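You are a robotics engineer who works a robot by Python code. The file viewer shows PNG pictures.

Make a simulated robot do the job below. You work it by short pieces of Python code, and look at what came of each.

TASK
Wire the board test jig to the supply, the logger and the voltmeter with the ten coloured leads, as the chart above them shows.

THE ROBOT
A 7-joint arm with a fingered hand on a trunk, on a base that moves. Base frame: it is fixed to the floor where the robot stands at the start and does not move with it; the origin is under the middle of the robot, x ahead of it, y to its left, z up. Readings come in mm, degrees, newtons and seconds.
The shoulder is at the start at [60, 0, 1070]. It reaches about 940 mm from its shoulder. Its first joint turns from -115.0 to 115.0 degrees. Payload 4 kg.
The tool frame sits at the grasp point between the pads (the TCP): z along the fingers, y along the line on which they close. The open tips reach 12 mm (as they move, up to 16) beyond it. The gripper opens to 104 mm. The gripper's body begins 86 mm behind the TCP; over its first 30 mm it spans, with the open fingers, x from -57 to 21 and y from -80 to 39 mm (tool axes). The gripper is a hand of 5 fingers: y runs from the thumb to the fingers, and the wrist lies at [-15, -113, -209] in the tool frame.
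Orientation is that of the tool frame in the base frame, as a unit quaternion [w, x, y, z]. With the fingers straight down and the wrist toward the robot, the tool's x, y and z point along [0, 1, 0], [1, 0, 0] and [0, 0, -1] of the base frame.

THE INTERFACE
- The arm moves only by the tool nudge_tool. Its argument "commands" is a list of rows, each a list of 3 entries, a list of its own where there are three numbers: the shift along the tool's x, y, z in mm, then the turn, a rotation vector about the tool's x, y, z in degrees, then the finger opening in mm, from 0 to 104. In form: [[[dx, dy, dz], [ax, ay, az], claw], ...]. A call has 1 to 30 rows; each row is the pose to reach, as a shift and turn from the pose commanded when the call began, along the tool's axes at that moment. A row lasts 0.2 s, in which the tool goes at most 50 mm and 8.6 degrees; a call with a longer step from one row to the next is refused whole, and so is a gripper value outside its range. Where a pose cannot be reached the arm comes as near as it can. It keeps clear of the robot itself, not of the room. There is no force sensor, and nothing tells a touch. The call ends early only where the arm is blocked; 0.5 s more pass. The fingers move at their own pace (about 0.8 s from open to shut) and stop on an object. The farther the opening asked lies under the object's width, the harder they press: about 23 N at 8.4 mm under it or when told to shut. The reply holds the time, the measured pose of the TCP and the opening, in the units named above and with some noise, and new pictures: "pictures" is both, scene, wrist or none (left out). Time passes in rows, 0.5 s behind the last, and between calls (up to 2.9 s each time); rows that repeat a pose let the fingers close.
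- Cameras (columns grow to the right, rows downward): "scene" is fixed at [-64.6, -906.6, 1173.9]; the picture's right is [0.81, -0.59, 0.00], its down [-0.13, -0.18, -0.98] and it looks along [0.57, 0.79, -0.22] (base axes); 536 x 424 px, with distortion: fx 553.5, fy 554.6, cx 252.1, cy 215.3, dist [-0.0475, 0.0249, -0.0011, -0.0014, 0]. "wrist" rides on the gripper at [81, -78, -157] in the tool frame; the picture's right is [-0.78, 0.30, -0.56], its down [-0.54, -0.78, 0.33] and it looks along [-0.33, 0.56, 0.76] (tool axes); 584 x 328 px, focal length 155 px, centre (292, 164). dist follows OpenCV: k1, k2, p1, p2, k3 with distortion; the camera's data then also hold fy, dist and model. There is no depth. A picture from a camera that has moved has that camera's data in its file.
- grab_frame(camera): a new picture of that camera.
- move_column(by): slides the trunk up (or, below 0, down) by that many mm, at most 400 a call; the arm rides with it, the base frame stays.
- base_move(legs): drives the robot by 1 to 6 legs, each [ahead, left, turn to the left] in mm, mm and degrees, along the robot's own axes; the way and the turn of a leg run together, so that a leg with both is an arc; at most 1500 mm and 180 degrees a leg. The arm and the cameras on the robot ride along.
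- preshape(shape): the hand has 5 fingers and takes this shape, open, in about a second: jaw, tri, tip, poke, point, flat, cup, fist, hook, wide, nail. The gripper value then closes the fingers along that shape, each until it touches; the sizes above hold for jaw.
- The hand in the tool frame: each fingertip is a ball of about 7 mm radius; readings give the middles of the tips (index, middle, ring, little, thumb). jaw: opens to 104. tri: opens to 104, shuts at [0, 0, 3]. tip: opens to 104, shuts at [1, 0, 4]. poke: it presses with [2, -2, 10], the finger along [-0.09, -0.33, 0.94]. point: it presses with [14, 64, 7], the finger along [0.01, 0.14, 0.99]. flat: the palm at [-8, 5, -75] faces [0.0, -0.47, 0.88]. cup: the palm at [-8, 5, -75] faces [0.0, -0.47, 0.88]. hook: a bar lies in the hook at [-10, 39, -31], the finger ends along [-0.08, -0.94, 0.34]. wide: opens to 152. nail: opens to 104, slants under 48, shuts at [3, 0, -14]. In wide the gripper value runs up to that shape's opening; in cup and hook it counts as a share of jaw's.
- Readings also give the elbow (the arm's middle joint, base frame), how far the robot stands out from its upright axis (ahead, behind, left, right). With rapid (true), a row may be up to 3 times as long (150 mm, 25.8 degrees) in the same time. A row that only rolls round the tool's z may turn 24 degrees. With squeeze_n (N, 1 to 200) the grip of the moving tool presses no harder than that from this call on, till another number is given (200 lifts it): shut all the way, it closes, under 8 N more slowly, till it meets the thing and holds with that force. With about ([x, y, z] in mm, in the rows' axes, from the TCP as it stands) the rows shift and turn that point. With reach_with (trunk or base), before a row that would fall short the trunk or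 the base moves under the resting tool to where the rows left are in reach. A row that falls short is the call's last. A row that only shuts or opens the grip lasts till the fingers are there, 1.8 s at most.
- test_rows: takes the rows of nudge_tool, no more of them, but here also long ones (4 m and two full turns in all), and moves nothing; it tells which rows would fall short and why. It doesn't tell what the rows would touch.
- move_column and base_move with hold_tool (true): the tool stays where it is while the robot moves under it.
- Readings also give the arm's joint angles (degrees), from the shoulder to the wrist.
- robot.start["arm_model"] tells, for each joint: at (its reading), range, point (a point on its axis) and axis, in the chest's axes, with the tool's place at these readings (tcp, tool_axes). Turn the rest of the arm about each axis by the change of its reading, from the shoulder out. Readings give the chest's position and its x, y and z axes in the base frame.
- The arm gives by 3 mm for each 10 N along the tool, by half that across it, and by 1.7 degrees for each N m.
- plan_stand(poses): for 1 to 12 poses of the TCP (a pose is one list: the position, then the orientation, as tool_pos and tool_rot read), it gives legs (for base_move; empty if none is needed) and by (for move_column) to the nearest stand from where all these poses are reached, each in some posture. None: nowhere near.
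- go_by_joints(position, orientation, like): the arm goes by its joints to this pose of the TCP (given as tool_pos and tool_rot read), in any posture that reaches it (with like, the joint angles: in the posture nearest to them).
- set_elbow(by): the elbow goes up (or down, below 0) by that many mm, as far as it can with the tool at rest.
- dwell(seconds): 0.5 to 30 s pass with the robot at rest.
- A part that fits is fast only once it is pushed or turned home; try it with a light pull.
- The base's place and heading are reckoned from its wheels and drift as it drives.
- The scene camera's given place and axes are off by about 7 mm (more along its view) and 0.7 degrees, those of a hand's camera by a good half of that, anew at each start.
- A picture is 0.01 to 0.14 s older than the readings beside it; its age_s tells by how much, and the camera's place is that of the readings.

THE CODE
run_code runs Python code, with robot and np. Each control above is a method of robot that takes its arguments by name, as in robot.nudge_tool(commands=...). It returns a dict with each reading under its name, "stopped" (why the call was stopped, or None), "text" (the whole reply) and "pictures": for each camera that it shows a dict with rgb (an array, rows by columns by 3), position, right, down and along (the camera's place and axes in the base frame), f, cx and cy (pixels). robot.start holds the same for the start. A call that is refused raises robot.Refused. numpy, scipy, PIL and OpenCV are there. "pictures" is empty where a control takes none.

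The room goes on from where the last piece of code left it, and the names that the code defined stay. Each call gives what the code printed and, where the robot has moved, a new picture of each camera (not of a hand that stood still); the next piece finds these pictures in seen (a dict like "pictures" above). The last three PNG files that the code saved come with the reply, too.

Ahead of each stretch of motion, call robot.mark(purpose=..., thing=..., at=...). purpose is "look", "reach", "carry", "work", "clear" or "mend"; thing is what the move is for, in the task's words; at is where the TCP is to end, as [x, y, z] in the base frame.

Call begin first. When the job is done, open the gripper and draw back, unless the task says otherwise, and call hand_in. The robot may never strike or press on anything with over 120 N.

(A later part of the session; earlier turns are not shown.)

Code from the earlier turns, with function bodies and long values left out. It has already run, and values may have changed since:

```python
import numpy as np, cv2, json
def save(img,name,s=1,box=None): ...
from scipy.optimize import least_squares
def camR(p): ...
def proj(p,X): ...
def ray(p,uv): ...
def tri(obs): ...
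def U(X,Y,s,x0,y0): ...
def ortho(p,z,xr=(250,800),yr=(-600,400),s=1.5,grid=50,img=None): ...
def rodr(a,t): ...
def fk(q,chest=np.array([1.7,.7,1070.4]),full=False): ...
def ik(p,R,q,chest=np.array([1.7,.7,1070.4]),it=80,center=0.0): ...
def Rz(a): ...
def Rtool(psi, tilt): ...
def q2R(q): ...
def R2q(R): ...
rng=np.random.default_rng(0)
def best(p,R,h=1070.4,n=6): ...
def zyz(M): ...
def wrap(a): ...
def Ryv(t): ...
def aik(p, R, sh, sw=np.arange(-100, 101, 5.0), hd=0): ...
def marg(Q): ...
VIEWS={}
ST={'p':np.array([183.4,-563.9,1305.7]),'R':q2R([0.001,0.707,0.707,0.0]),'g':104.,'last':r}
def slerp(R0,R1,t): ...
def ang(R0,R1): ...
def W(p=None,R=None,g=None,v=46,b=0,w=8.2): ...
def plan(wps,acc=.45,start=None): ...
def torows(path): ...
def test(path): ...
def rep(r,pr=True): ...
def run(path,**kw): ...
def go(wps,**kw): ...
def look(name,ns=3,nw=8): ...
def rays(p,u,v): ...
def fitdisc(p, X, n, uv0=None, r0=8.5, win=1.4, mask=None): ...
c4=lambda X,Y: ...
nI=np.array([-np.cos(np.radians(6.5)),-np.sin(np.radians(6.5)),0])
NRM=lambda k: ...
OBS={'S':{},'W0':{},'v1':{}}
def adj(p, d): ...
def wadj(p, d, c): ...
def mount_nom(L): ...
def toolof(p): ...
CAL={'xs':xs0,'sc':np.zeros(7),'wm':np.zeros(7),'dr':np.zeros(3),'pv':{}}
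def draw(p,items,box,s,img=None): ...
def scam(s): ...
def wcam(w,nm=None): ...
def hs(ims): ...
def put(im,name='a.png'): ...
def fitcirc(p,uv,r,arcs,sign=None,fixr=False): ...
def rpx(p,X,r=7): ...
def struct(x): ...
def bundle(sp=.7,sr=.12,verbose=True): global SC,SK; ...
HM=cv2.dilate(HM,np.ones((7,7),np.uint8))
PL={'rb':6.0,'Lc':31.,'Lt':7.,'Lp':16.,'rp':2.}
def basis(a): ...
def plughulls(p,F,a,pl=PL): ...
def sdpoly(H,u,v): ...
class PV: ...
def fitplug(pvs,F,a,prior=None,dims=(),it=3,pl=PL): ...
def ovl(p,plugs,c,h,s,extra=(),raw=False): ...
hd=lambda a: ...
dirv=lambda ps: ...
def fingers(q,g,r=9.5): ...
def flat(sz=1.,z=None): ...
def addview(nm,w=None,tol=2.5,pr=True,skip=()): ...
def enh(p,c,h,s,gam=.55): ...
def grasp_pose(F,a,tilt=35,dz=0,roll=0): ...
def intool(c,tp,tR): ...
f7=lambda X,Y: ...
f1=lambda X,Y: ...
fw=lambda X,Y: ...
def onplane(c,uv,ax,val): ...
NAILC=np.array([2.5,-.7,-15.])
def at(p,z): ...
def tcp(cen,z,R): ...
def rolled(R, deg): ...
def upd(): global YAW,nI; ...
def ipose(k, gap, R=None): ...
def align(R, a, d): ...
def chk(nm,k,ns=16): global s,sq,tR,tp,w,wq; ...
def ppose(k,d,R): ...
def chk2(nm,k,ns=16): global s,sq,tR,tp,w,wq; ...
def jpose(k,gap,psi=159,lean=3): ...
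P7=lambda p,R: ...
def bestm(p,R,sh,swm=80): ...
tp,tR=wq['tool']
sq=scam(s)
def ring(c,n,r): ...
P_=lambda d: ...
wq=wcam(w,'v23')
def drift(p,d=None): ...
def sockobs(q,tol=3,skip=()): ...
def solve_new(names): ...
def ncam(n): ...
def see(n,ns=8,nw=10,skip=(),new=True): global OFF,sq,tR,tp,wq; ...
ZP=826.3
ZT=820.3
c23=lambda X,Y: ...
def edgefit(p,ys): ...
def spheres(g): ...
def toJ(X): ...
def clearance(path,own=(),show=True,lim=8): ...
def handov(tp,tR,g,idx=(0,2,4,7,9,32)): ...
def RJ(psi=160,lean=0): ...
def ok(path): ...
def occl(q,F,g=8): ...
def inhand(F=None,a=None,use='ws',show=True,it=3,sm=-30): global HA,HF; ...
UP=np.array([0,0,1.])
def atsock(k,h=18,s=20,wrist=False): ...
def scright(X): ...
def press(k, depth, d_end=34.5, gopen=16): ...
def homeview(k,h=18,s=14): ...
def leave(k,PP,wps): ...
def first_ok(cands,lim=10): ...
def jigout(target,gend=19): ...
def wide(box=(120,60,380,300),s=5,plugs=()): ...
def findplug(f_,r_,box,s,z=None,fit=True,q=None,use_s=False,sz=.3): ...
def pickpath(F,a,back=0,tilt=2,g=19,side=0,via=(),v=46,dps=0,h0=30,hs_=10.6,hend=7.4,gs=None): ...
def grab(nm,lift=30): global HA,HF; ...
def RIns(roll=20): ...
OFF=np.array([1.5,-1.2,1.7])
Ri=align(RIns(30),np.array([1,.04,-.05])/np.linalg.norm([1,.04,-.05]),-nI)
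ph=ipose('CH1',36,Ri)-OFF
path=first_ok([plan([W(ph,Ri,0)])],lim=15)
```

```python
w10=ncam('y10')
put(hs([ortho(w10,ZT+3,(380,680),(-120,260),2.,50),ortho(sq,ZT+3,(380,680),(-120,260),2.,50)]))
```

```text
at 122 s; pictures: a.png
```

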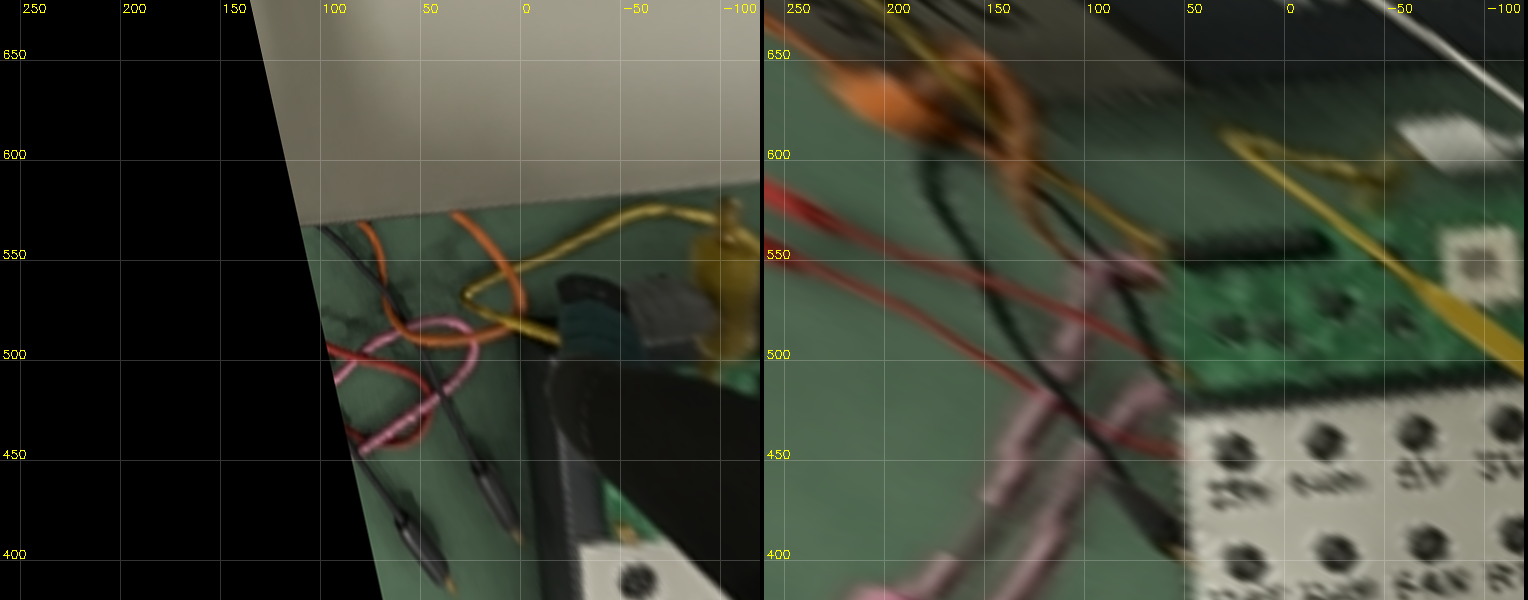

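```python
OFF=np.array([1.8,-1.3,1.7]); R1=Rtool(105,1); c=np.array([478,205.,0])
T=lambda h:at(c,ZT+h)-R1@NAILC-OFF
path=first_ok([plan([W([545,55,910],slerp(ST['R'],R1,.4),0,b=50),W(T(55),R1,0,b=25),W(T(9.5),R1,0,v=12)])])
robot.mark(purpose='mend',thing='second yellow plug, laid down to grip anew',at=[float(v) for v in T(9.5)])
run(path+[(T(9.5),R1,19.)]); see('y12',3,4); print('tips above bench',(tp+tR@NAILC)[2]-ZT)
put(hs([ovl(wq,[],tp+tR@NAILC,36,8),ovl(sq,[],tp+tR@NAILC+[20,-30,0],(50,36),8)]))
```

```text
variant 0 17 rows; near: {'bench': (-2.0, 16, (1, -30, -13)), 'instr': (7.8, 0, (84, -83, -164))}
t=128.0 cmd=[477.5 204.3 813.1] d=[ 2.3 -1.1  1.9] dr=[ 0.   0.3 -0.1] gw=19.0 idx=[  3.8  16.6 -13.4] th=[  2.7 -18.2 -14.7] q=[ -3  76  45 102  46 -50 -61] ch=1197.6 
y12 OFF [ 2.   -1.64  2.05] dR [-0.05  0.16 -0.16] nsock 2 drift [-1.29 -0.68 -0.02]
tips above bench 9.852434896212912
at 128 s; pictures: scene, wrist, a.png
```

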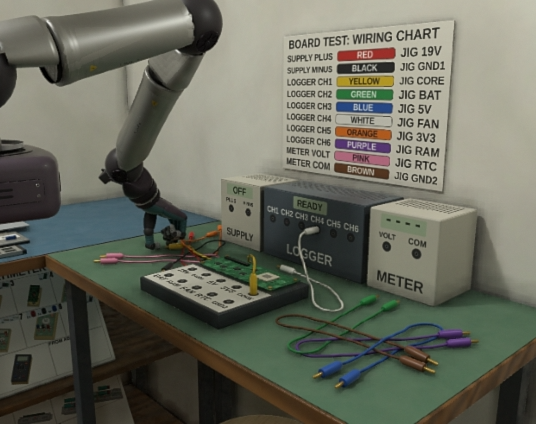

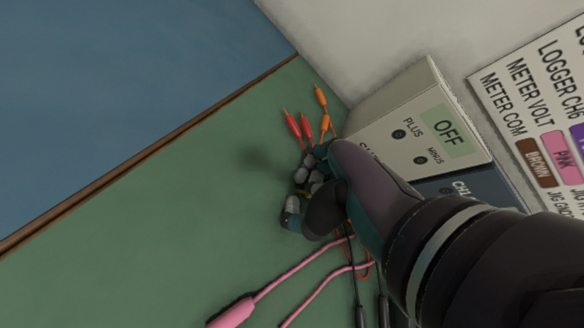

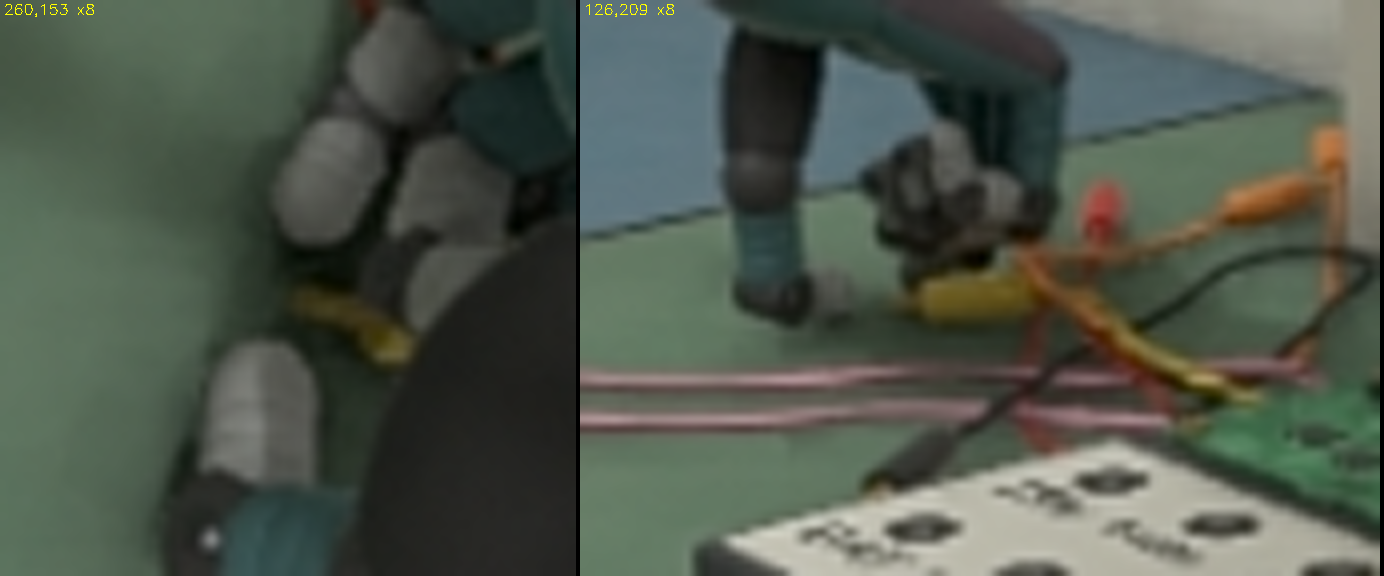

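```python
p=ST['p']; pt=np.array([505,105,880.])
robot.mark(purpose='look',thing='second yellow plug and orange lead',at=[float(v) for v in pt])
go([W(p+[0,0,45],None,19,v=25,b=20),W(pt,None,19)],squeeze_n=200); see('y13',4,8)
put(wide((210,100,340,260),7))
put(ovl(sq,[],np.array([530,150,840.]),(60,36),9),'b.png')
```

```text
t=130.2 cmd=[505. 105. 880.] d=[ 1.7 -0.7  1. ] dr=[ 0.   0.3 -0.1] gw=19.1 idx=[  3.8  16.6 -13.4] th=[  2.7 -18.2 -14.7] q=[ 13  63  46 113  47 -40 -68] ch=1196.8 
y13 OFF [ 0.95 -1.3   1.56] dR [ 0.03  0.3  -0.16] nsock 1 drift [-1.29 -0.68 -0.02]
at 130 s; pictures: scene, wrist, a.png, b.png
```

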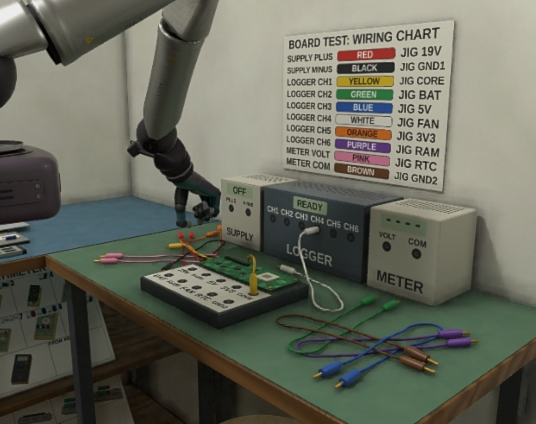

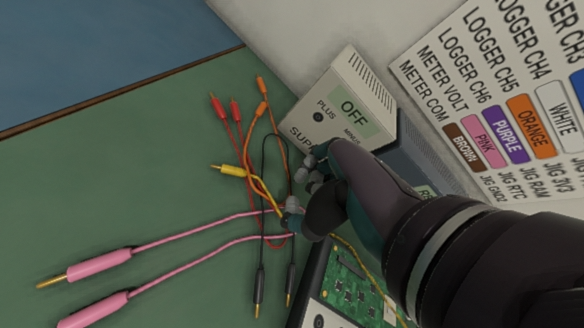

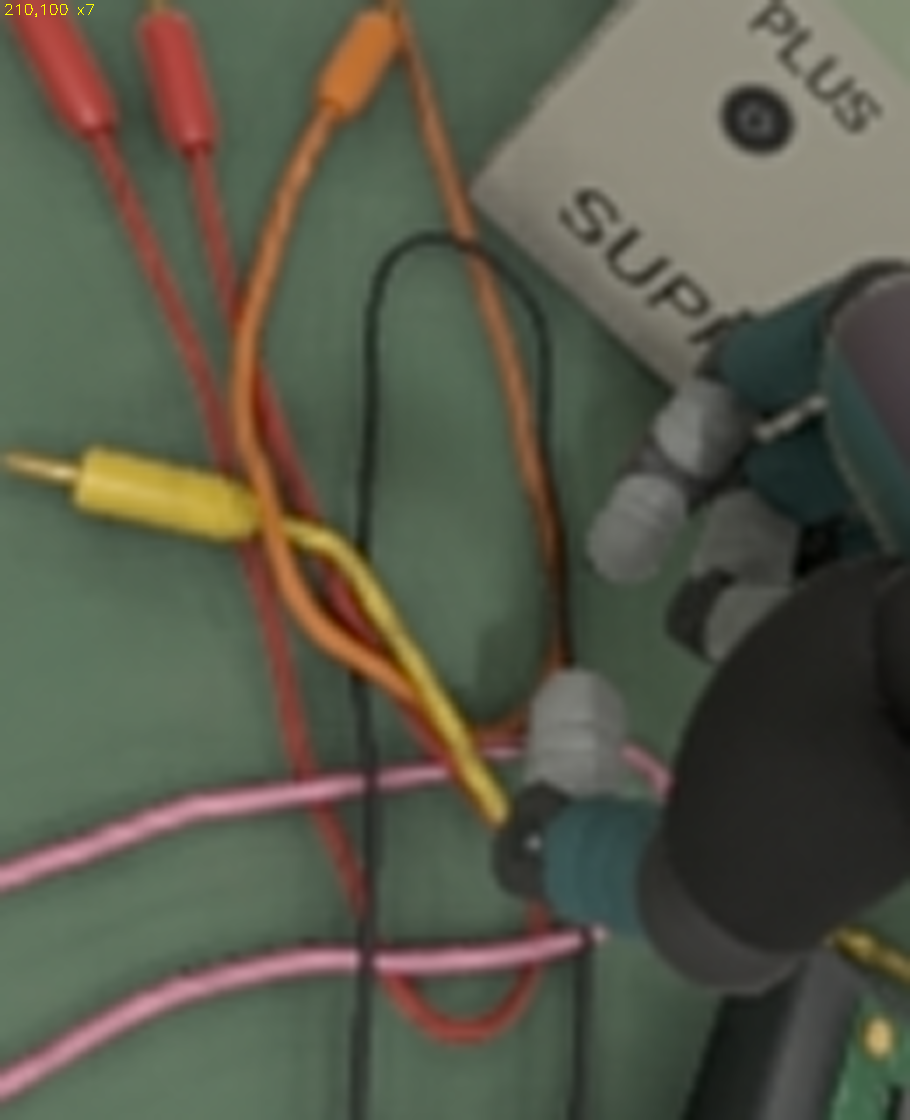

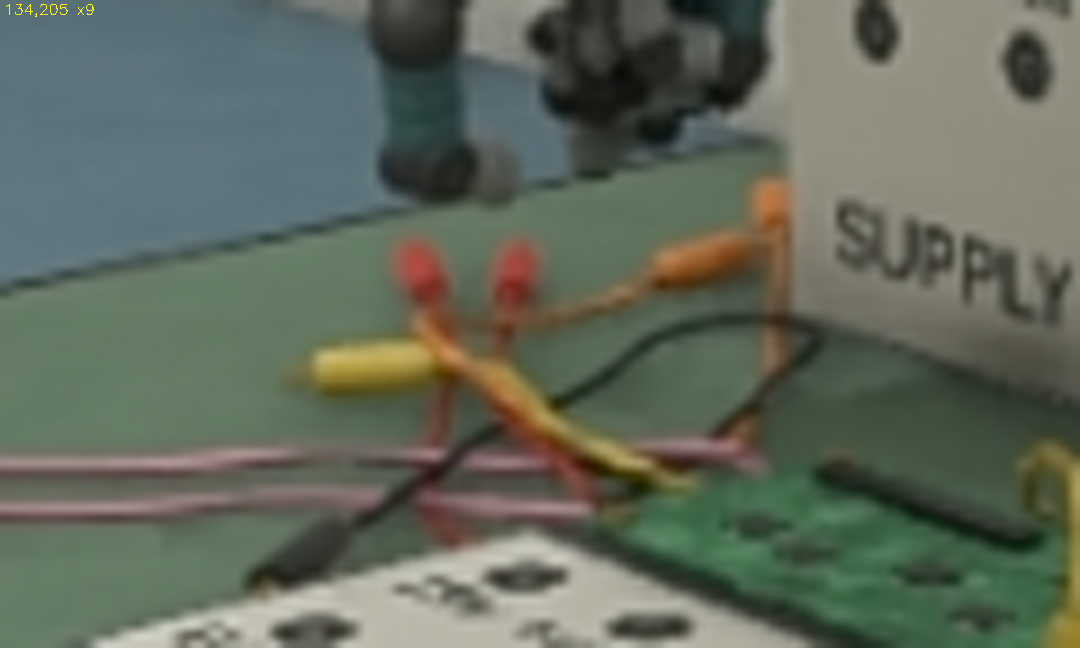

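```python
Y2=findplug((85,477),(255,515),(210,100),7,use_s=True)
path=pickpath(*Y2,back=-12,tilt=0,hs_=8.8,hend=8.8,gs=20,h0=36); clearance(path); ok(path)
robot.mark(purpose='mend',thing='second yellow plug',at=[float(v) for v in path[-1][0]])
run(path); see('y14',6,8); print('tips above bench',(tp+tR@NAILC)[2]-ZT)
o=fitplug([PV(wq,*Y2,occl(wq,Y2[0],19)),PV(sq,*Y2,occl(sq,Y2[0],19))],*Y2,lambda F_,a_:np.array([(a_[2]+.05)/.08,(F_[2]-ZP+.5)/1.])); print(o[0],o[1],'in tool',tR.T@(o[0]-tp),tR.T@o[1],o[3:])
put(hs([ovl(wq,[o[:2]],Y2[0]-15*Y2[1],28,10),ovl(sq,[o[:2]],Y2[0]-15*Y2[1],28,10)]))
```

```text
F [490.22 189.09 825.51] hd 117.4 az -0.198 [9.6, 8.8]
8 rows; near: {'bench': (-2.7, 7, (1, -35, -13))}
t=132.3 cmd=[500.2 170.7 812.5] d=[ 2.1 -0.8  2.6] dr=[ 0.1  0.5 -0. ] gw=19.1 idx=[  2.7  17.3 -14.1] th=[  2.7 -18.2 -14.7] q=[  4  75  43 103  39 -37 -72] ch=1195.3 
y14 OFF [ 0.46 -0.31  2.42] dR [0.02 0.43 0.05] nsock 2 drift [-1.29 -0.68 -0.02]
tips above bench 9.674795441079027
[491.73 185.9  826.05] [-0.48  0.87 -0.11] in tool [ 17.92  -0.9  -11.01] [ 0.99 -0.02  0.11] (array([0.47, 0.26, 0.71, 0.27, 0.58]), [12.8, 6.1])
at 132 s; pictures: scene, wrist, a.png
```

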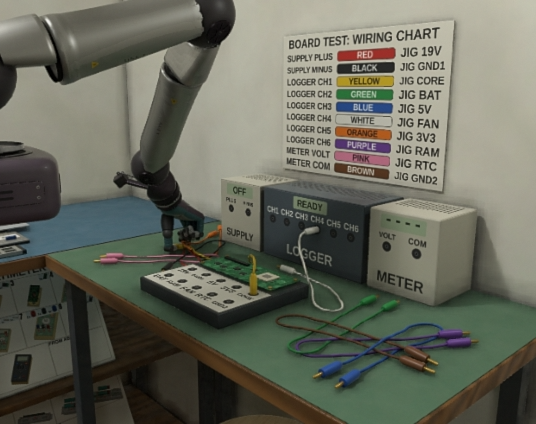

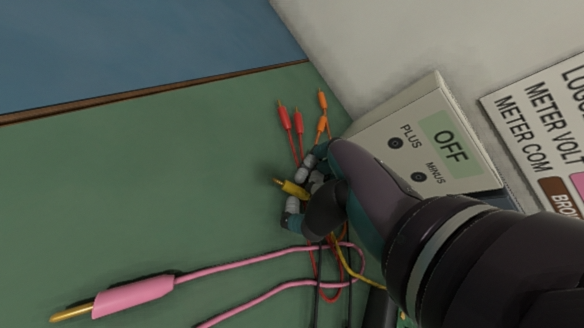

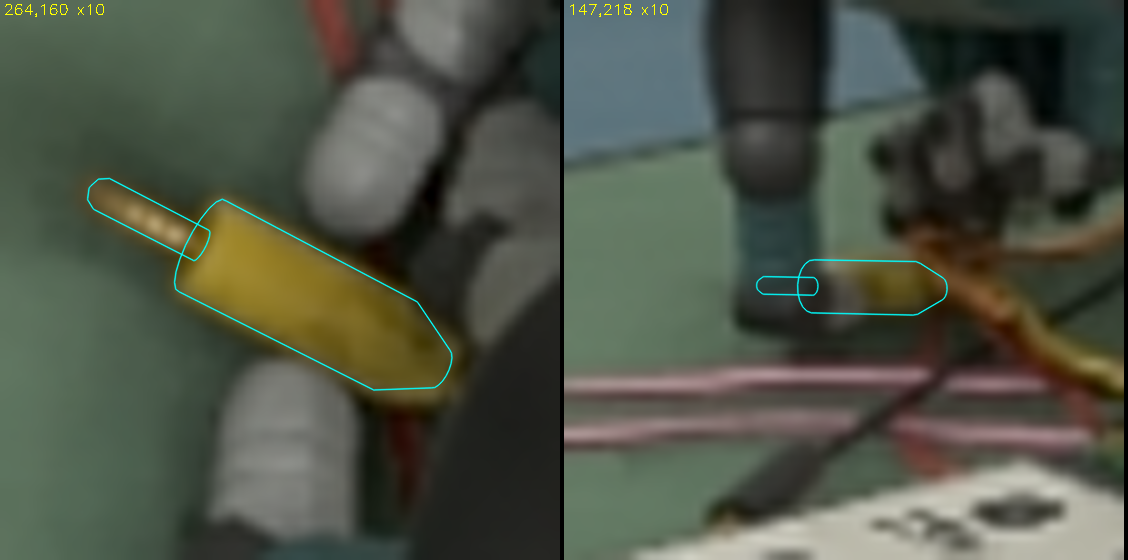

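```python
R=ST['R']; p1=ST['p']-5*R[:,0]; p2=p1+[0,0,3.0]
run([(p1,R,19.),(p2,R,19.),(p2,R,0.),(p2,R,0.)],squeeze_n=5)
robot.mark(purpose='carry',thing='second yellow plug to logger CH1',at=[float(v) for v in SK['CH1']+40*nI])
go([W(p2+[0,0,32],None,0,v=9)],squeeze_n=9)
see('y15',3,4)
HF=np.array([23.,-1,-10.]); HA=np.array([1.,0,0]); inhand()
```

```text
t=134.6 cmd=[502.5 166.3 815.5] d=[ 3.5 -1.3  1.2] dr=[-0.   0.4 -0. ] gw=7.2 idx=[  3.8   9.  -14.1] th=[  2.5 -13.2 -14.6] q=[  5  74  42 103  39 -36 -72] ch=1195.3 
t=136.1 cmd=[502.5 166.3 847.5] d=[ 1.9 -2.4  2.2] dr=[ 0.1  0.5 -0. ] gw=6.3 idx=[  4.2   9.  -13.6] th=[  1.8 -12.8 -15.1] q=[  6  69  43 105  44 -35 -74] ch=1198.4 
y15 OFF [ 1.27 -2.01  2.71] dR [ 0.11  0.34 -0.05] nsock 0 drift [-1.29 -0.68 -0.02]
HF [21.7  -1.33 -8.82] HA [ 1.   -0.02  0.09] tip [36.64 -1.63 -7.52] sd [0.48 0.27 0.74 0.37 0.62] [10.6, 9.9]
at 136 s; pictures: scene, wrist, a.png
```

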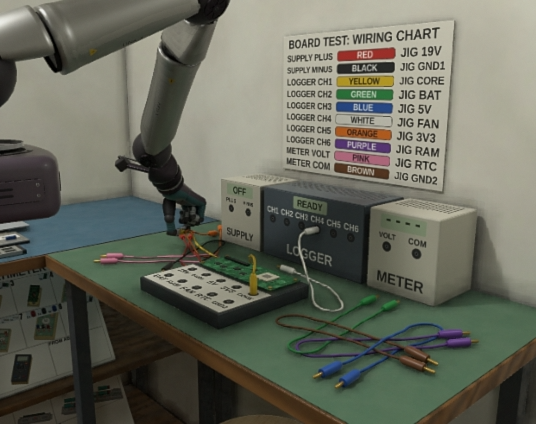

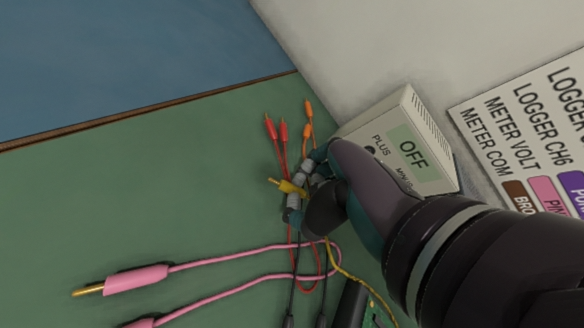

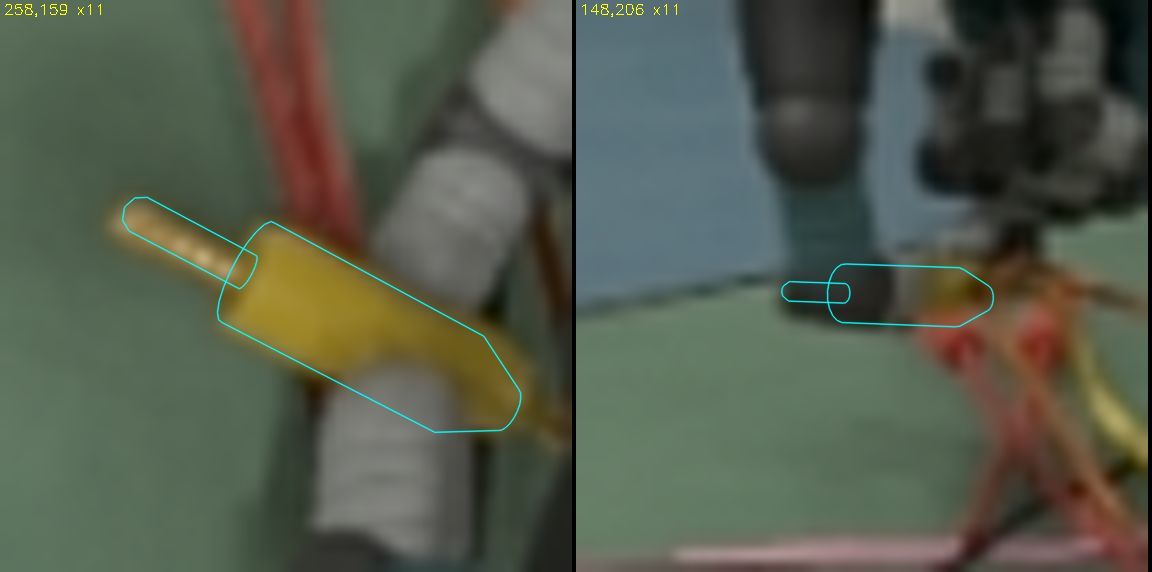

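```python
OFF=np.array([1.2,-1.5,1.5]); HF=np.array([22,-1.2,-9.5]); HA=np.array([1.,0,0])
Ri=RIns(20); ph=ipose('CH1',31,Ri)-OFF
path=first_ok([plan([W(ST['p']+[0,-20,45],slerp(ST['R'],Ri,.15),0,v=30,b=30),W([545,50,905],slerp(ST['R'],Ri,.68),0,v=40,b=60),W(ph,Ri,0,v=35)])],lim=15)
run(path); see('y16',3,3); inhand()
```

```text
variant 0 16 rows; near: {}
t=139.7 cmd=[571.7  -4.3 895. ] d=[ 0.9 -0.3  1.3] dr=[ 0.3  0.4 -0.1] gw=6.2 idx=[  4.3   9.2 -14. ] th=[  1.8 -12.8 -15.1] q=[  -5   77   42   72   94 -101  -28] ch=1198.0 
y16 OFF [ 0.91 -1.81  1.77] dR [ 0.18  0.3  -0.13] nsock 1 drift [-1.29 -0.68 -0.02]
HF [21.7  -1.7  -9.06] HA [ 1.   -0.06  0.05] tip [36.65 -2.66 -8.3 ] sd [0.44 0.64 0.6  0.61 0.52] [9.4, 6.1]
at 140 s; pictures: scene, wrist, a.png
```

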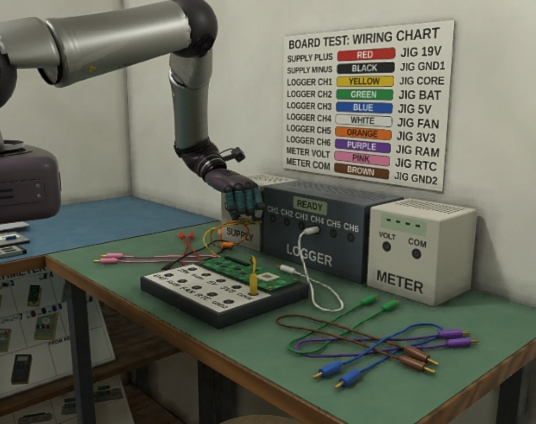

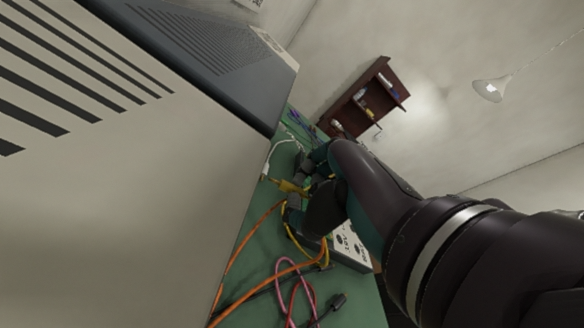

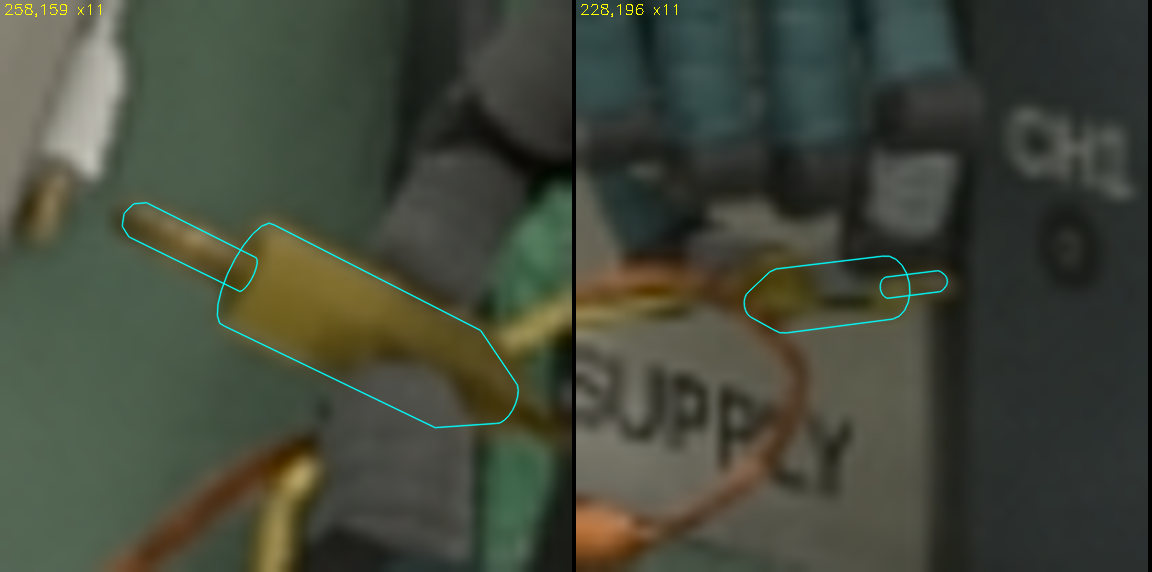

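```python
see('y16',12,12); F=tp+tR@HF; a=tR@HA
def chroma(q,c,h,s):
    uv=proj(q,c)[0]; x0,y0=int(uv[0]-h),int(uv[1]-h); I=q['rgbf'][y0:y0+2*h,x0:x0+2*h]; m=I.mean(2,keepdims=True)
    J=np.clip((m+(I-m)*2.2)/np.percentile(m,97),0,1)**.7*255
    im=cv2.resize(J.astype(np.uint8),None,fx=s,fy=s,interpolation=cv2.INTER_LANCZOS4); cv2.putText(im,f'{x0},{y0} x{s}',(3,14),0,.5,(255,255,0),1); return im
put(hs([chroma(wq,F-5*a,22,16),chroma(sq,F-5*a,16,22)]))
```

```text
y16 OFF [ 0.91 -1.82  1.77] dR [ 0.18  0.3  -0.13] nsock 1 drift [-1.29 -0.68 -0.02]
at 140 s; pictures: a.png
```

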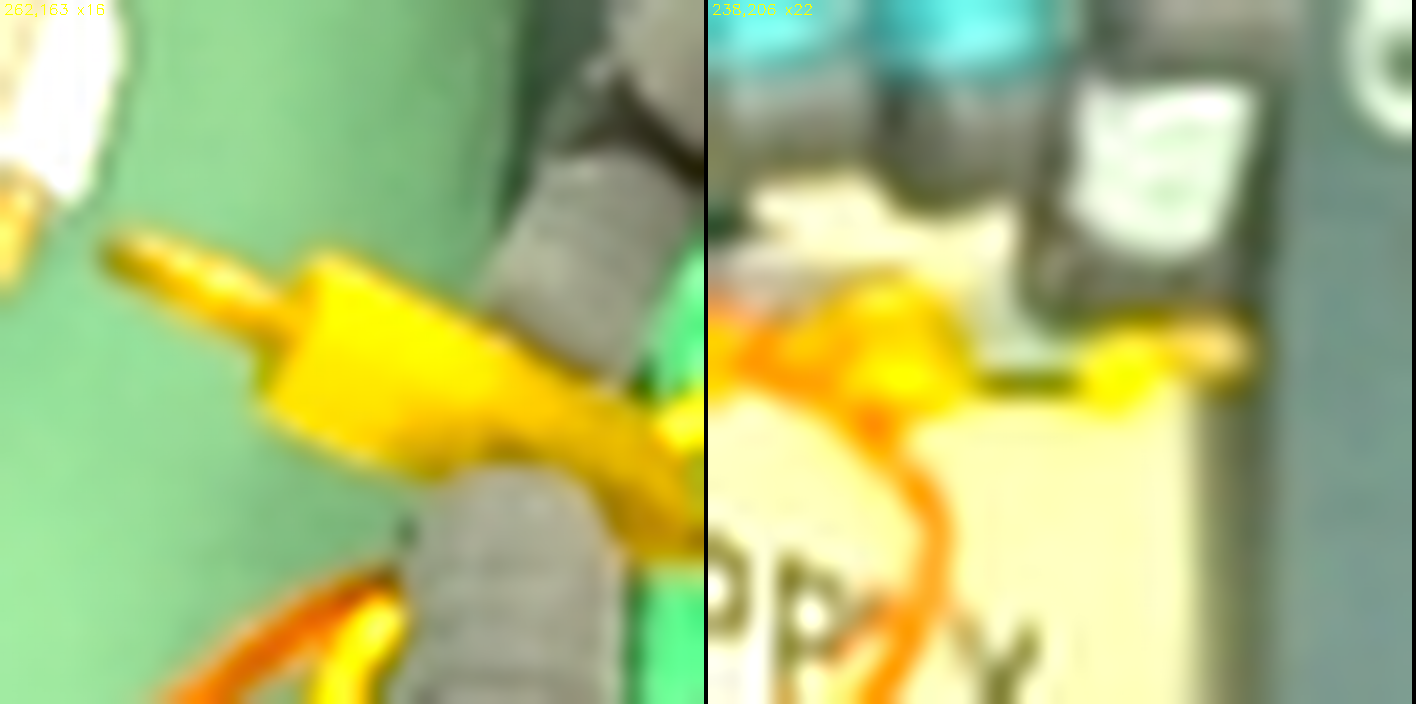

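```python
def setplug(Tw,Ts,Bw,Bs):
    # tip in both pictures; Bw: any point on the axis in the wrist picture; Bs: any point on the axis in the scene picture
    global HF,HA
    T,e=tri([(wq,Tw),(sq,Ts)]); n1=np.cross(ray(wq,Tw),ray(wq,Bw)); n2=np.cross(ray(sq,Ts),ray(sq,Bs)); a=np.cross(n1,n2); a/=np.linalg.norm(a); a*=np.sign(a@tR[:,0])
    HA=tR.T@a; HF=tR.T@(T-tp)-15*HA; print('tip',HF+15*HA,'HA',HA.round(3),'at pads',HF+HA*(3-HF[0])/HA[0],np.round(e,2).tolist())
setplug(U(103,245,16,262,163),U(1252-708,348,22,238,206),U(470,420,16,262,163),U(885-708,347,22,238,206))
```

```text
tip [37.94 -1.85 -6.99] HA [ 0.99 -0.03  0.15] at pads [  3.    -0.68 -12.23] [[-0.26, -0.75], [-0.41, 0.14]]
at 140 s; pictures: none, as the robot has not moved
```

```python
HF=np.array([37.5,-2.0,-7.2])-15*HA
R_=align(ST['R'],HA,-nI); OFF=np.array([1.,-1.4,1.6])
path=first_ok([plan([W(ipose('CH1',2.5,R_)-OFF,R_,0,v=14)])],lim=15)
run(path); see('y17',12,6)
def atsock(k,h=15,s=18):
    F=tp+tR@HF; a=tR@HA; M=SK[k]+.7*NRM(k); print('tip-mouth',Rz(YAW).T@(F+15*a-M))
    c=SK[k]+8*NRM(k); put(hs([chroma(sq,c,h,s),ovl(sq,[(F,a)],c,h,s,[('pt',[SK[k]],(255,0,0))]),ovl(wq,[(F,a)],F,h+3,15,[('pt',[SK[k]],(255,0,0))])]))
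atsock('CH1')
```

```text
variant 0 4 rows; near: {}
t=141.3 cmd=[601.2  -2.1 891.8] d=[ 1.6 -1.7  0.6] dr=[-0.1  0.3 -0.1] gw=6.2 idx=[  4.3   9.2 -14. ] th=[  1.8 -12.8 -15.1] q=[ -6  78  40  71  89 -98 -22] ch=1198.0 
y17 OFF [ 1.18 -3.62  1.22] dR [-0.28  0.26 -0.19] nsock 0 drift [-1.29 -0.68 -0.02]
tip-mouth [-2.47 -2.3  -0.58]
at 141 s; pictures: scene, wrist, a.png
```

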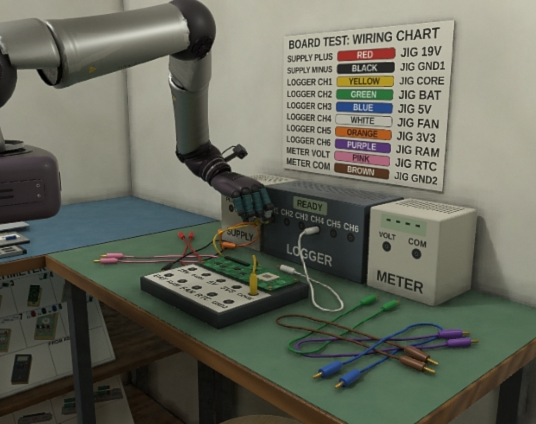

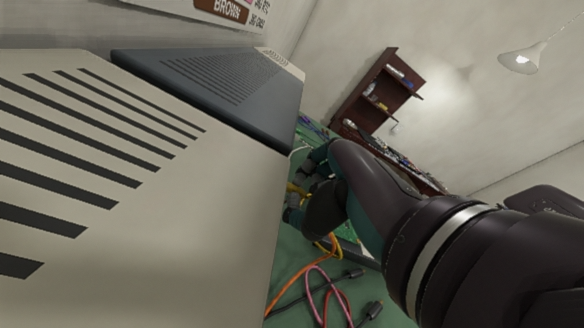

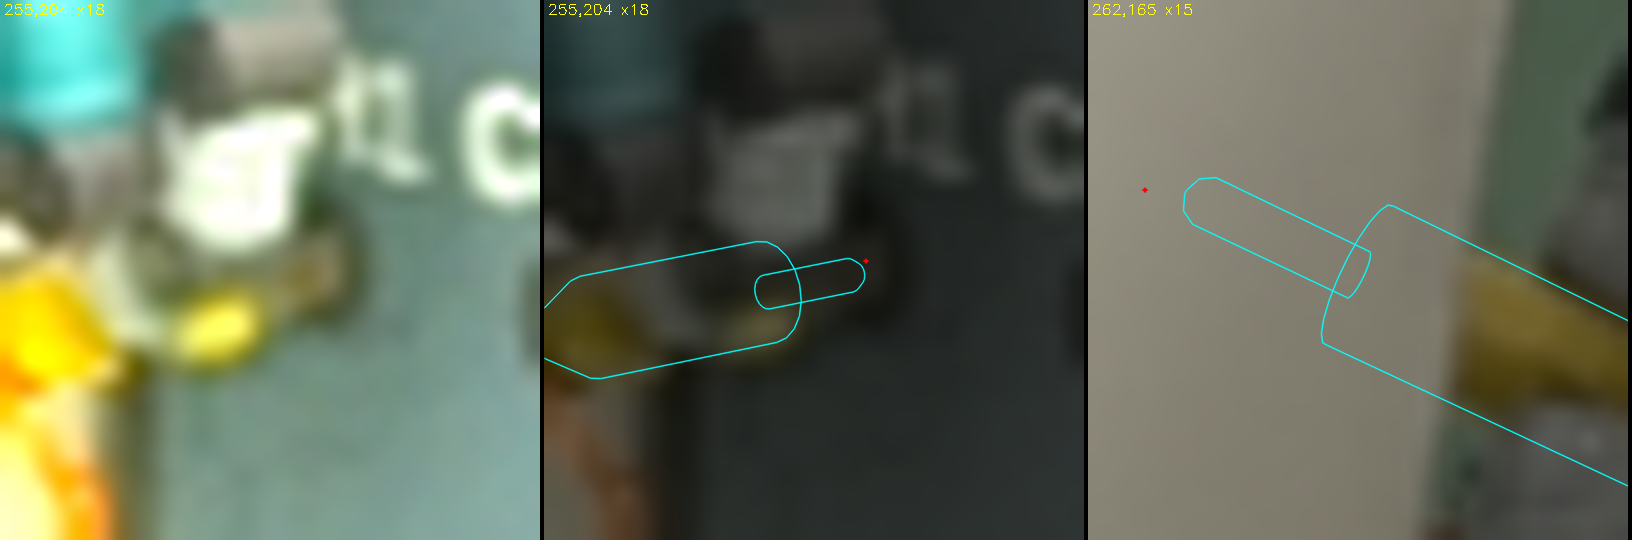

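```python
O_I=SK['CH3']+21*dirv(YAW-90); RB=Rz(YAW)
def planeimg(q,org,e1,e2,ur,vr,s,gray=False):
    # rows: e1 falling from ur[1]; columns: e2 falling from vr[1]
    us=ur[1]-(np.arange(int((ur[1]-ur[0])*s))+.5)/s; vs=vr[1]-(np.arange(int((vr[1]-vr[0])*s))+.5)/s
    A,B=np.meshgrid(us,vs,indexing='ij'); X=org+A.reshape(-1,1)*e1+B.reshape(-1,1)*e2; uv=proj(q,X)-.5; uv[((X-q['position'])@camR(q)[:,2])<12]=-50
    mx,my=uv[:,0].reshape(A.shape).astype(np.float32),uv[:,1].reshape(A.shape).astype(np.float32)
    src=q['rgbf'].mean(2) if gray else q['rgb']
    H_,W_=src.shape[:2]; okm=(mx>1)&(my>1)&(mx<W_-2)&(my<H_-2)
    if H_==328: okm&=cv2.remap(HM,mx,my,cv2.INTER_NEAREST)==0
    return cv2.remap(src,mx,my,cv2.INTER_CUBIC),okm,us,vs
old=lambda n:wcam(VIEWS[n][1],n)
ims=[planeimg(q,O_I+60*UP,RB[:,0],RB[:,1],(-10,125),(-300,300),2.4)[0] for q in (old('v1'),old('v21'),old('v23'),ncam('y17'))]
put(np.vstack(ims))
```

```text
at 141 s; pictures: a.png
```

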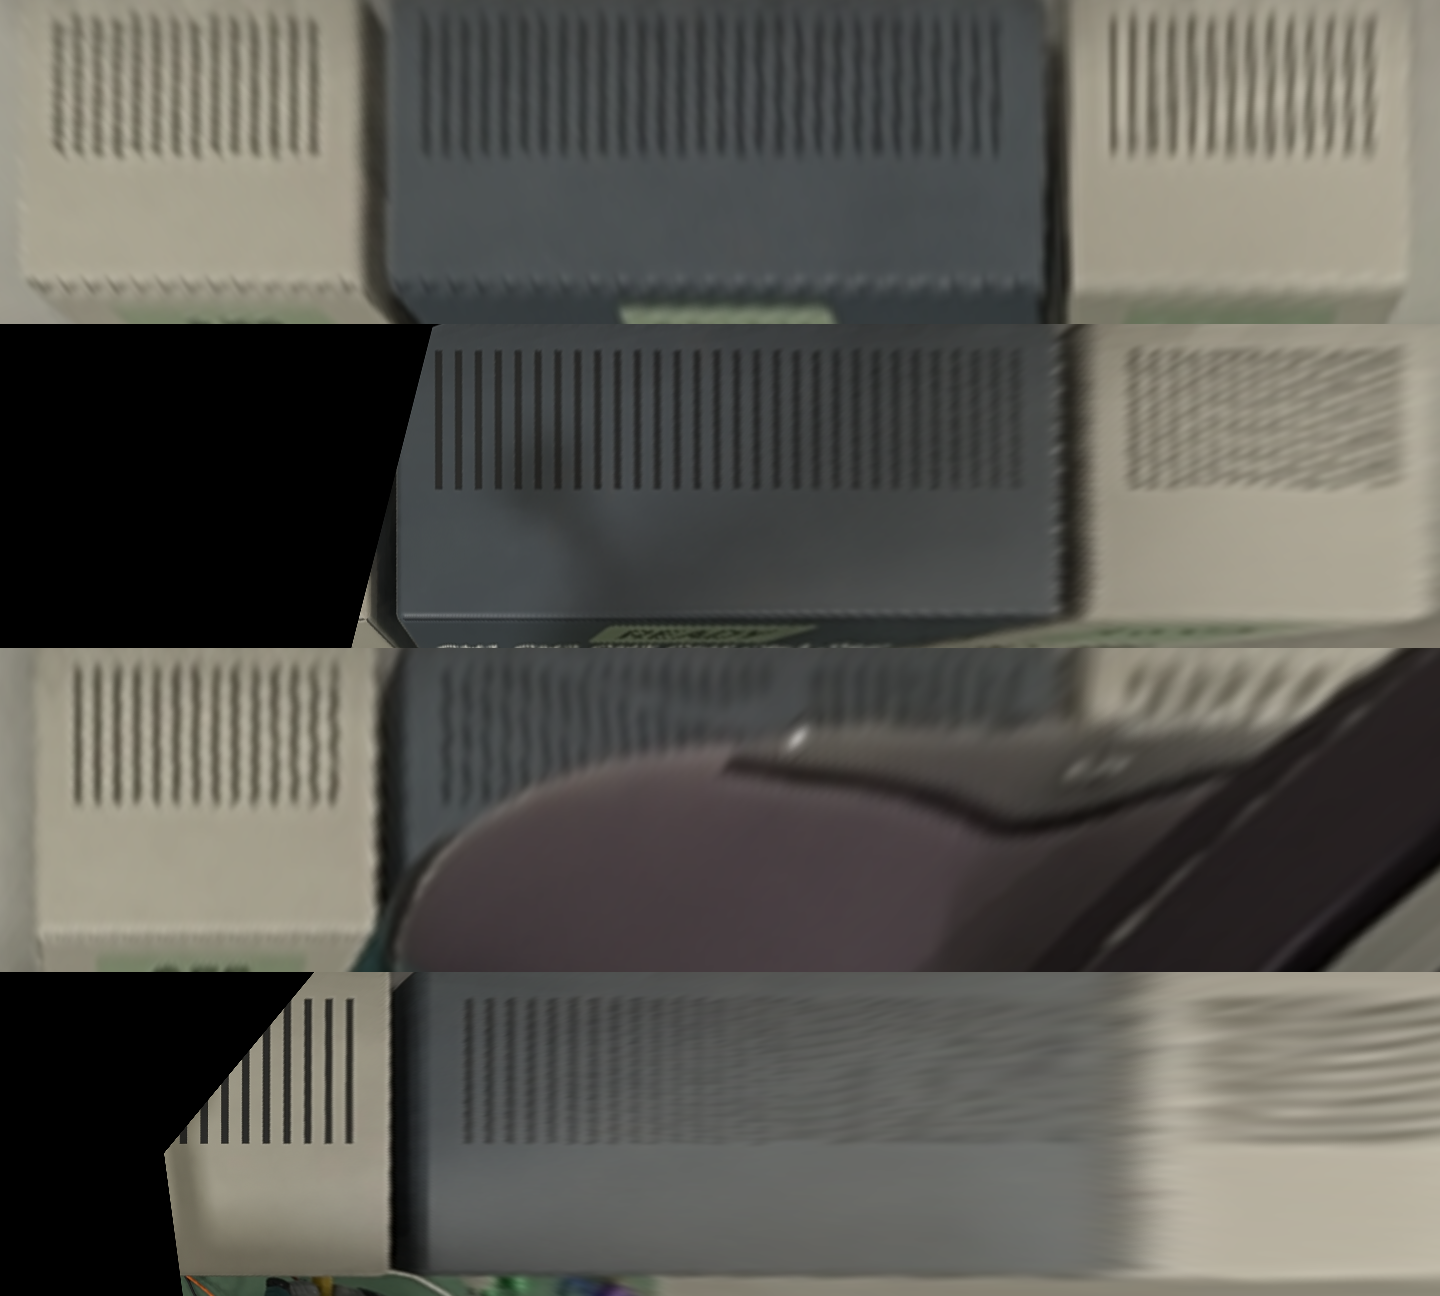

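```python
from scipy.special import ndtr
VP=np.array([65.,54,112,8.,3.,215,0,-215]); NB=(14,30,14)
_U,_V=np.meshgrid(np.arange(584)+.5,np.arange(328)+.5)
def topuv(q,u,v,zt):
    d=rays(q,u,v)@RB; o=RB.T@(q['position']-O_I); t=(zt-o[2])/np.minimum(d[...,2],-1e-4); return o[0]+t*d[...,0],o[1]+t*d[...,1]
def ventpix(q,vp=None,nmax=2500):
    vp=VP if vp is None else vp
    if q['position'][2]-O_I[2]<vp[0]+12: return []
    A,B=topuv(q,_U,_V,vp[0]); ga=np.hypot(*np.gradient(A)); gb=np.hypot(*np.gradient(B)); out=[]; g=q['rgbf'].mean(2)
    dep=(rays(q,_U,_V)@camR(q)[:,2])*np.linalg.norm(np.stack([A,B,np.full(A.shape,vp[0])],-1)-RB.T@(q['position']-O_I),axis=-1)
    for i in range(3):
        hw=(NB[i]-1)/2*vp[3]+7; m=(A>vp[1]-9)&(A<vp[2]+4)&(np.abs(B-vp[5+i])<hw)&(gb<2.6)&(ga<4)&(HM==0)&(dep>24)
        idx=np.argwhere(m)
        if len(idx)<150: continue
        if len(idx)>nmax: idx=idx[rng.choice(len(idx),nmax,replace=False)]
        j=tuple(idx.T); out.append((i,_U[j],_V[j],ga[j],gb[j],g[j]))
    return out
def ventres(q,px,vp=None,blur=.62,info=False):
    vp=VP if vp is None else vp; out=[]; inf=[]
    for i,u,v,ga,gb,I in px:
        A,B=topuv(q,u,v,vp[0]); sa_,sb_=np.hypot(blur*ga,.1),np.hypot(blur*gb,.1); k=(B-vp[5+i])/vp[3]+(NB[i]-1)/2; m=0
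        for dk in (-1,0,1):
            kk=np.round(k)+dk; e=(k-kk)*vp[3]; m=m+((kk>=0)&(kk<NB[i]))*(ndtr((e+vp[4]/2)/sb_)-ndtr((e-vp[4]/2)/sb_))
        m=m*(ndtr((A-vp[1])/sa_)-ndtr((A-vp[2])/sa_)); a_,b_=(A-A.mean())/30,(B-B.mean())/50
        X=np.c_[np.ones(len(m)),a_,b_,b_*b_,m,m*b_]; c=np.linalg.lstsq(X,I,rcond=None)[0]; e=X@c-I; out.append(e/max(abs(c[4]),20)*6/np.sqrt(len(m)/100)); inf.append((i,len(m),round(c[4]),round(e.std(),1)))
    return inf if info else (np.concatenate(out) if out else np.zeros(0))
names=['v1','v2','v21','v23','v7','v12','v14','v4']; Qs={n:old(n) for n in names}
for zt in (63,64,65,66,67):
    for u0 in (52,56):
        vp=VP.copy(); vp[0]=zt; vp[1]=u0; vp[2]=u0+56
        print(zt,u0,[round((ventres(Qs[n],ventpix(Qs[n],vp),vp)**2).sum()) for n in ('v1','v21','v23')],end='; ')
```

```text
63 52 [109, 376, 46]; 63 56 [0, 335, 19]; 64 52 [116, 359, 23]; 64 56 [0, 475, 20]; 65 52 [40, 587, 18]; 65 56 [0, 765, 37]; 66 52 [10, 832, 32]; 66 56 [0, 980, 71]; 67 52 [206, 876, 68]; 67 56 [0, 951, 127];
at 141 s; pictures: none, as the robot has not moved
```

```python
VP=np.array([65.,52,107.6,8.,3.,215,0,-215])
for n in names: print(n,ventres(Qs[n],ventpix(Qs[n]),info=True))
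def vjoint(names):
    global VP
    PX={n:ventpix(Qs[n],nmax=1200) for n in names}; T0={n:Qs[n]['tool'][0] for n in names}
    def res(x):
        vp=x[:8]; out=[(vp[5:]-[215,0,-215])/1.]
        for i,n in enumerate(names):
            pv=x[8+6*i:14+6*i]; q=wadj(Qs[n],pv,T0[n]); out+=[(pv+CAL['pv'][n])/[.65,.65,.65,.08,.08,.08],ventres(q,PX[n],vp)]
            if OBS[n]: out.append((proj(q,np.array([SK[k] for k in OBS[n]]))-np.array(list(OBS[n].values()))).ravel()/.07)
        return np.concatenate(out)
    s_=least_squares(res,np.r_[VP,np.zeros(6*len(names))],max_nfev=12); VP=s_.x[:8]; print('VP',VP,np.sqrt(np.diag(np.linalg.inv(s_.jac.T@s_.jac)))[:8])
    for i,n in enumerate(names):
        pv=s_.x[8+6*i:14+6*i]; q=wadj(Qs[n],pv,T0[n]); print(n,pv,'tool-cmd',T0[n]+pv[:3]-VIEWS[n][1]['log']['cp'],ventres(q,PX[n],info=True),len(OBS[n]),np.std(proj(q,np.array([SK[k] for k in OBS[n]]))-np.array(list(OBS[n].values()))).round(2))
vjoint(['v1','v21','v23','v2','v4'])
for n in ('v12','v13','v14','v17','v22'): Qs[n]=old(n)
vjoint(['v1','v21','v23','v2','v12','v13','v14','v17','v22'])
```

```text
v1 [(0, 152, -95, np.float64(7.8)), (1, 224, -36, np.float64(2.4))]
v2 [(0, 847, -85, np.float64(12.0)), (1, 2500, -21, np.float64(7.5)), (2, 1701, -86, np.float64(12.0))]
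v21 [(1, 2500, -21, np.float64(9.0))]
v23 [(0, 571, -101, np.float64(7.2))]
v7 [(1, 2500, -15, np.float64(7.8))]
v12 [(1, 2500, -29, np.float64(5.5))]
v14 [(1, 2500, -23, np.float64(8.5))]
v4 [(0, 1273, -50, np.float64(19.4)), (1, 2500, -21, np.float64(7.1)), (2, 826, -78, np.float64(14.5))]
VP [  64.64   52.62  109.03    7.99    2.09  214.88    1.   -214.94] [0.08 0.32 0.55 0.01 0.11 0.13 0.05 0.17]
v1 [-0.03  0.03  0.03 -0.01 -0.01 -0.  ] tool-cmd [2.07 0.04 1.9 ] [(0, 152, -139, np.float64(3.9)), (1, 224, -52, np.float64(1.5))] 20 0.03
v21 [-0.01  0.08 -0.   -0.05 -0.01 -0.  ] tool-cmd [1.44 0.63 0.72] [(1, 1200, -35, np.float64(5.1))] 6 0.03
v23 [ 0.13 -0.09 -0.    0.02  0.03 -0.02] tool-cmd [ 2.26 -0.67  2.28] [(0, 571, -133, np.float64(5.6))] 9 0.04
v2 [-0.07 -0.03  0.14 -0.01  0.11  0.  ] tool-cmd [-0.    0.72  0.37] [(0, 847, -129, np.float64(6.3)), (1, 1200, -39, np.float64(2.4)), (2, 1200, -126, np.float64(6.6))] 9 0.04
v4 [ 0.01 -0.02 -0.01  0.01 -0.01  0.  ] tool-cmd [-0.26  0.67  1.26] [(0, 1200, -128, np.float64(6.9)), (1, 1200, -38, np.float64(2.3)), (2, 826, -128, np.float64(5.8))] 10 0.06
VP [  64.82   51.92  108.21    7.98    2.85  214.82    0.91 -214.58] [0.08 0.15 0.24 0.01 0.03 0.13 0.07 0.19]
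v1 [-0.01  0.03  0.04 -0.01 -0.   -0.  ] tool-cmd [2.09 0.04 1.9 ] [(1, 211, -38, np.float64(1.6))] 20 0.03
v21 [-0.02 -0.05  0.01  0.02 -0.01 -0.01] tool-cmd [1.42 0.5  0.72] [(1, 1200, -31, np.float64(3.9))] 6 0.02
v23 [ 0.2  -0.15 -0.03  0.03  0.05 -0.03] tool-cmd [ 2.34 -0.72  2.25] [(0, 561, -105, np.float64(6.7))] 9 0.04
v2 [-0.04 -0.05  0.07  0.01  0.06  0.01] tool-cmd [0.03 0.7  0.3 ] [(0, 846, -100, np.float64(7.4)), (1, 1200, -32, np.float64(2.6)), (2, 1200, -99, np.float64(7.9))] 9 0.05
v12 [ 0.53  0.62  0.3  -0.07  0.01  0.09] tool-cmd [0.69 1.16 1.07] [(1, 1200, -32, np.float64(2.6))] 4 0.06
v13 [ 0.34  0.83  0.23 -0.07 -0.01  0.17] tool-cmd [1.41 0.8  0.06] [(1, 1200, -28, np.float64(5.7))] 5 0.1
v14 [ 0.28  0.8   0.28 -0.07 -0.03  0.17] tool-cmd [-0.48  0.57  0.84] [(1, 1200, -27, np.float64(6.3))] 4 0.06
v17 [ 0.41  0.74  0.11 -0.1   0.04  0.13] tool-cmd [1.54 0.73 1.07] [(1, 1200, -27, np.float64(5.2))] 3 0.02
v22 [ 0.65  0.46  0.52 -0.02 -0.03  0.05] tool-cmd [-1.63 -1.4   0.57] [(1, 1200, -29, np.float64(5.1))] 4 0.07
at 141 s; pictures: none, as the robot has not moved
```

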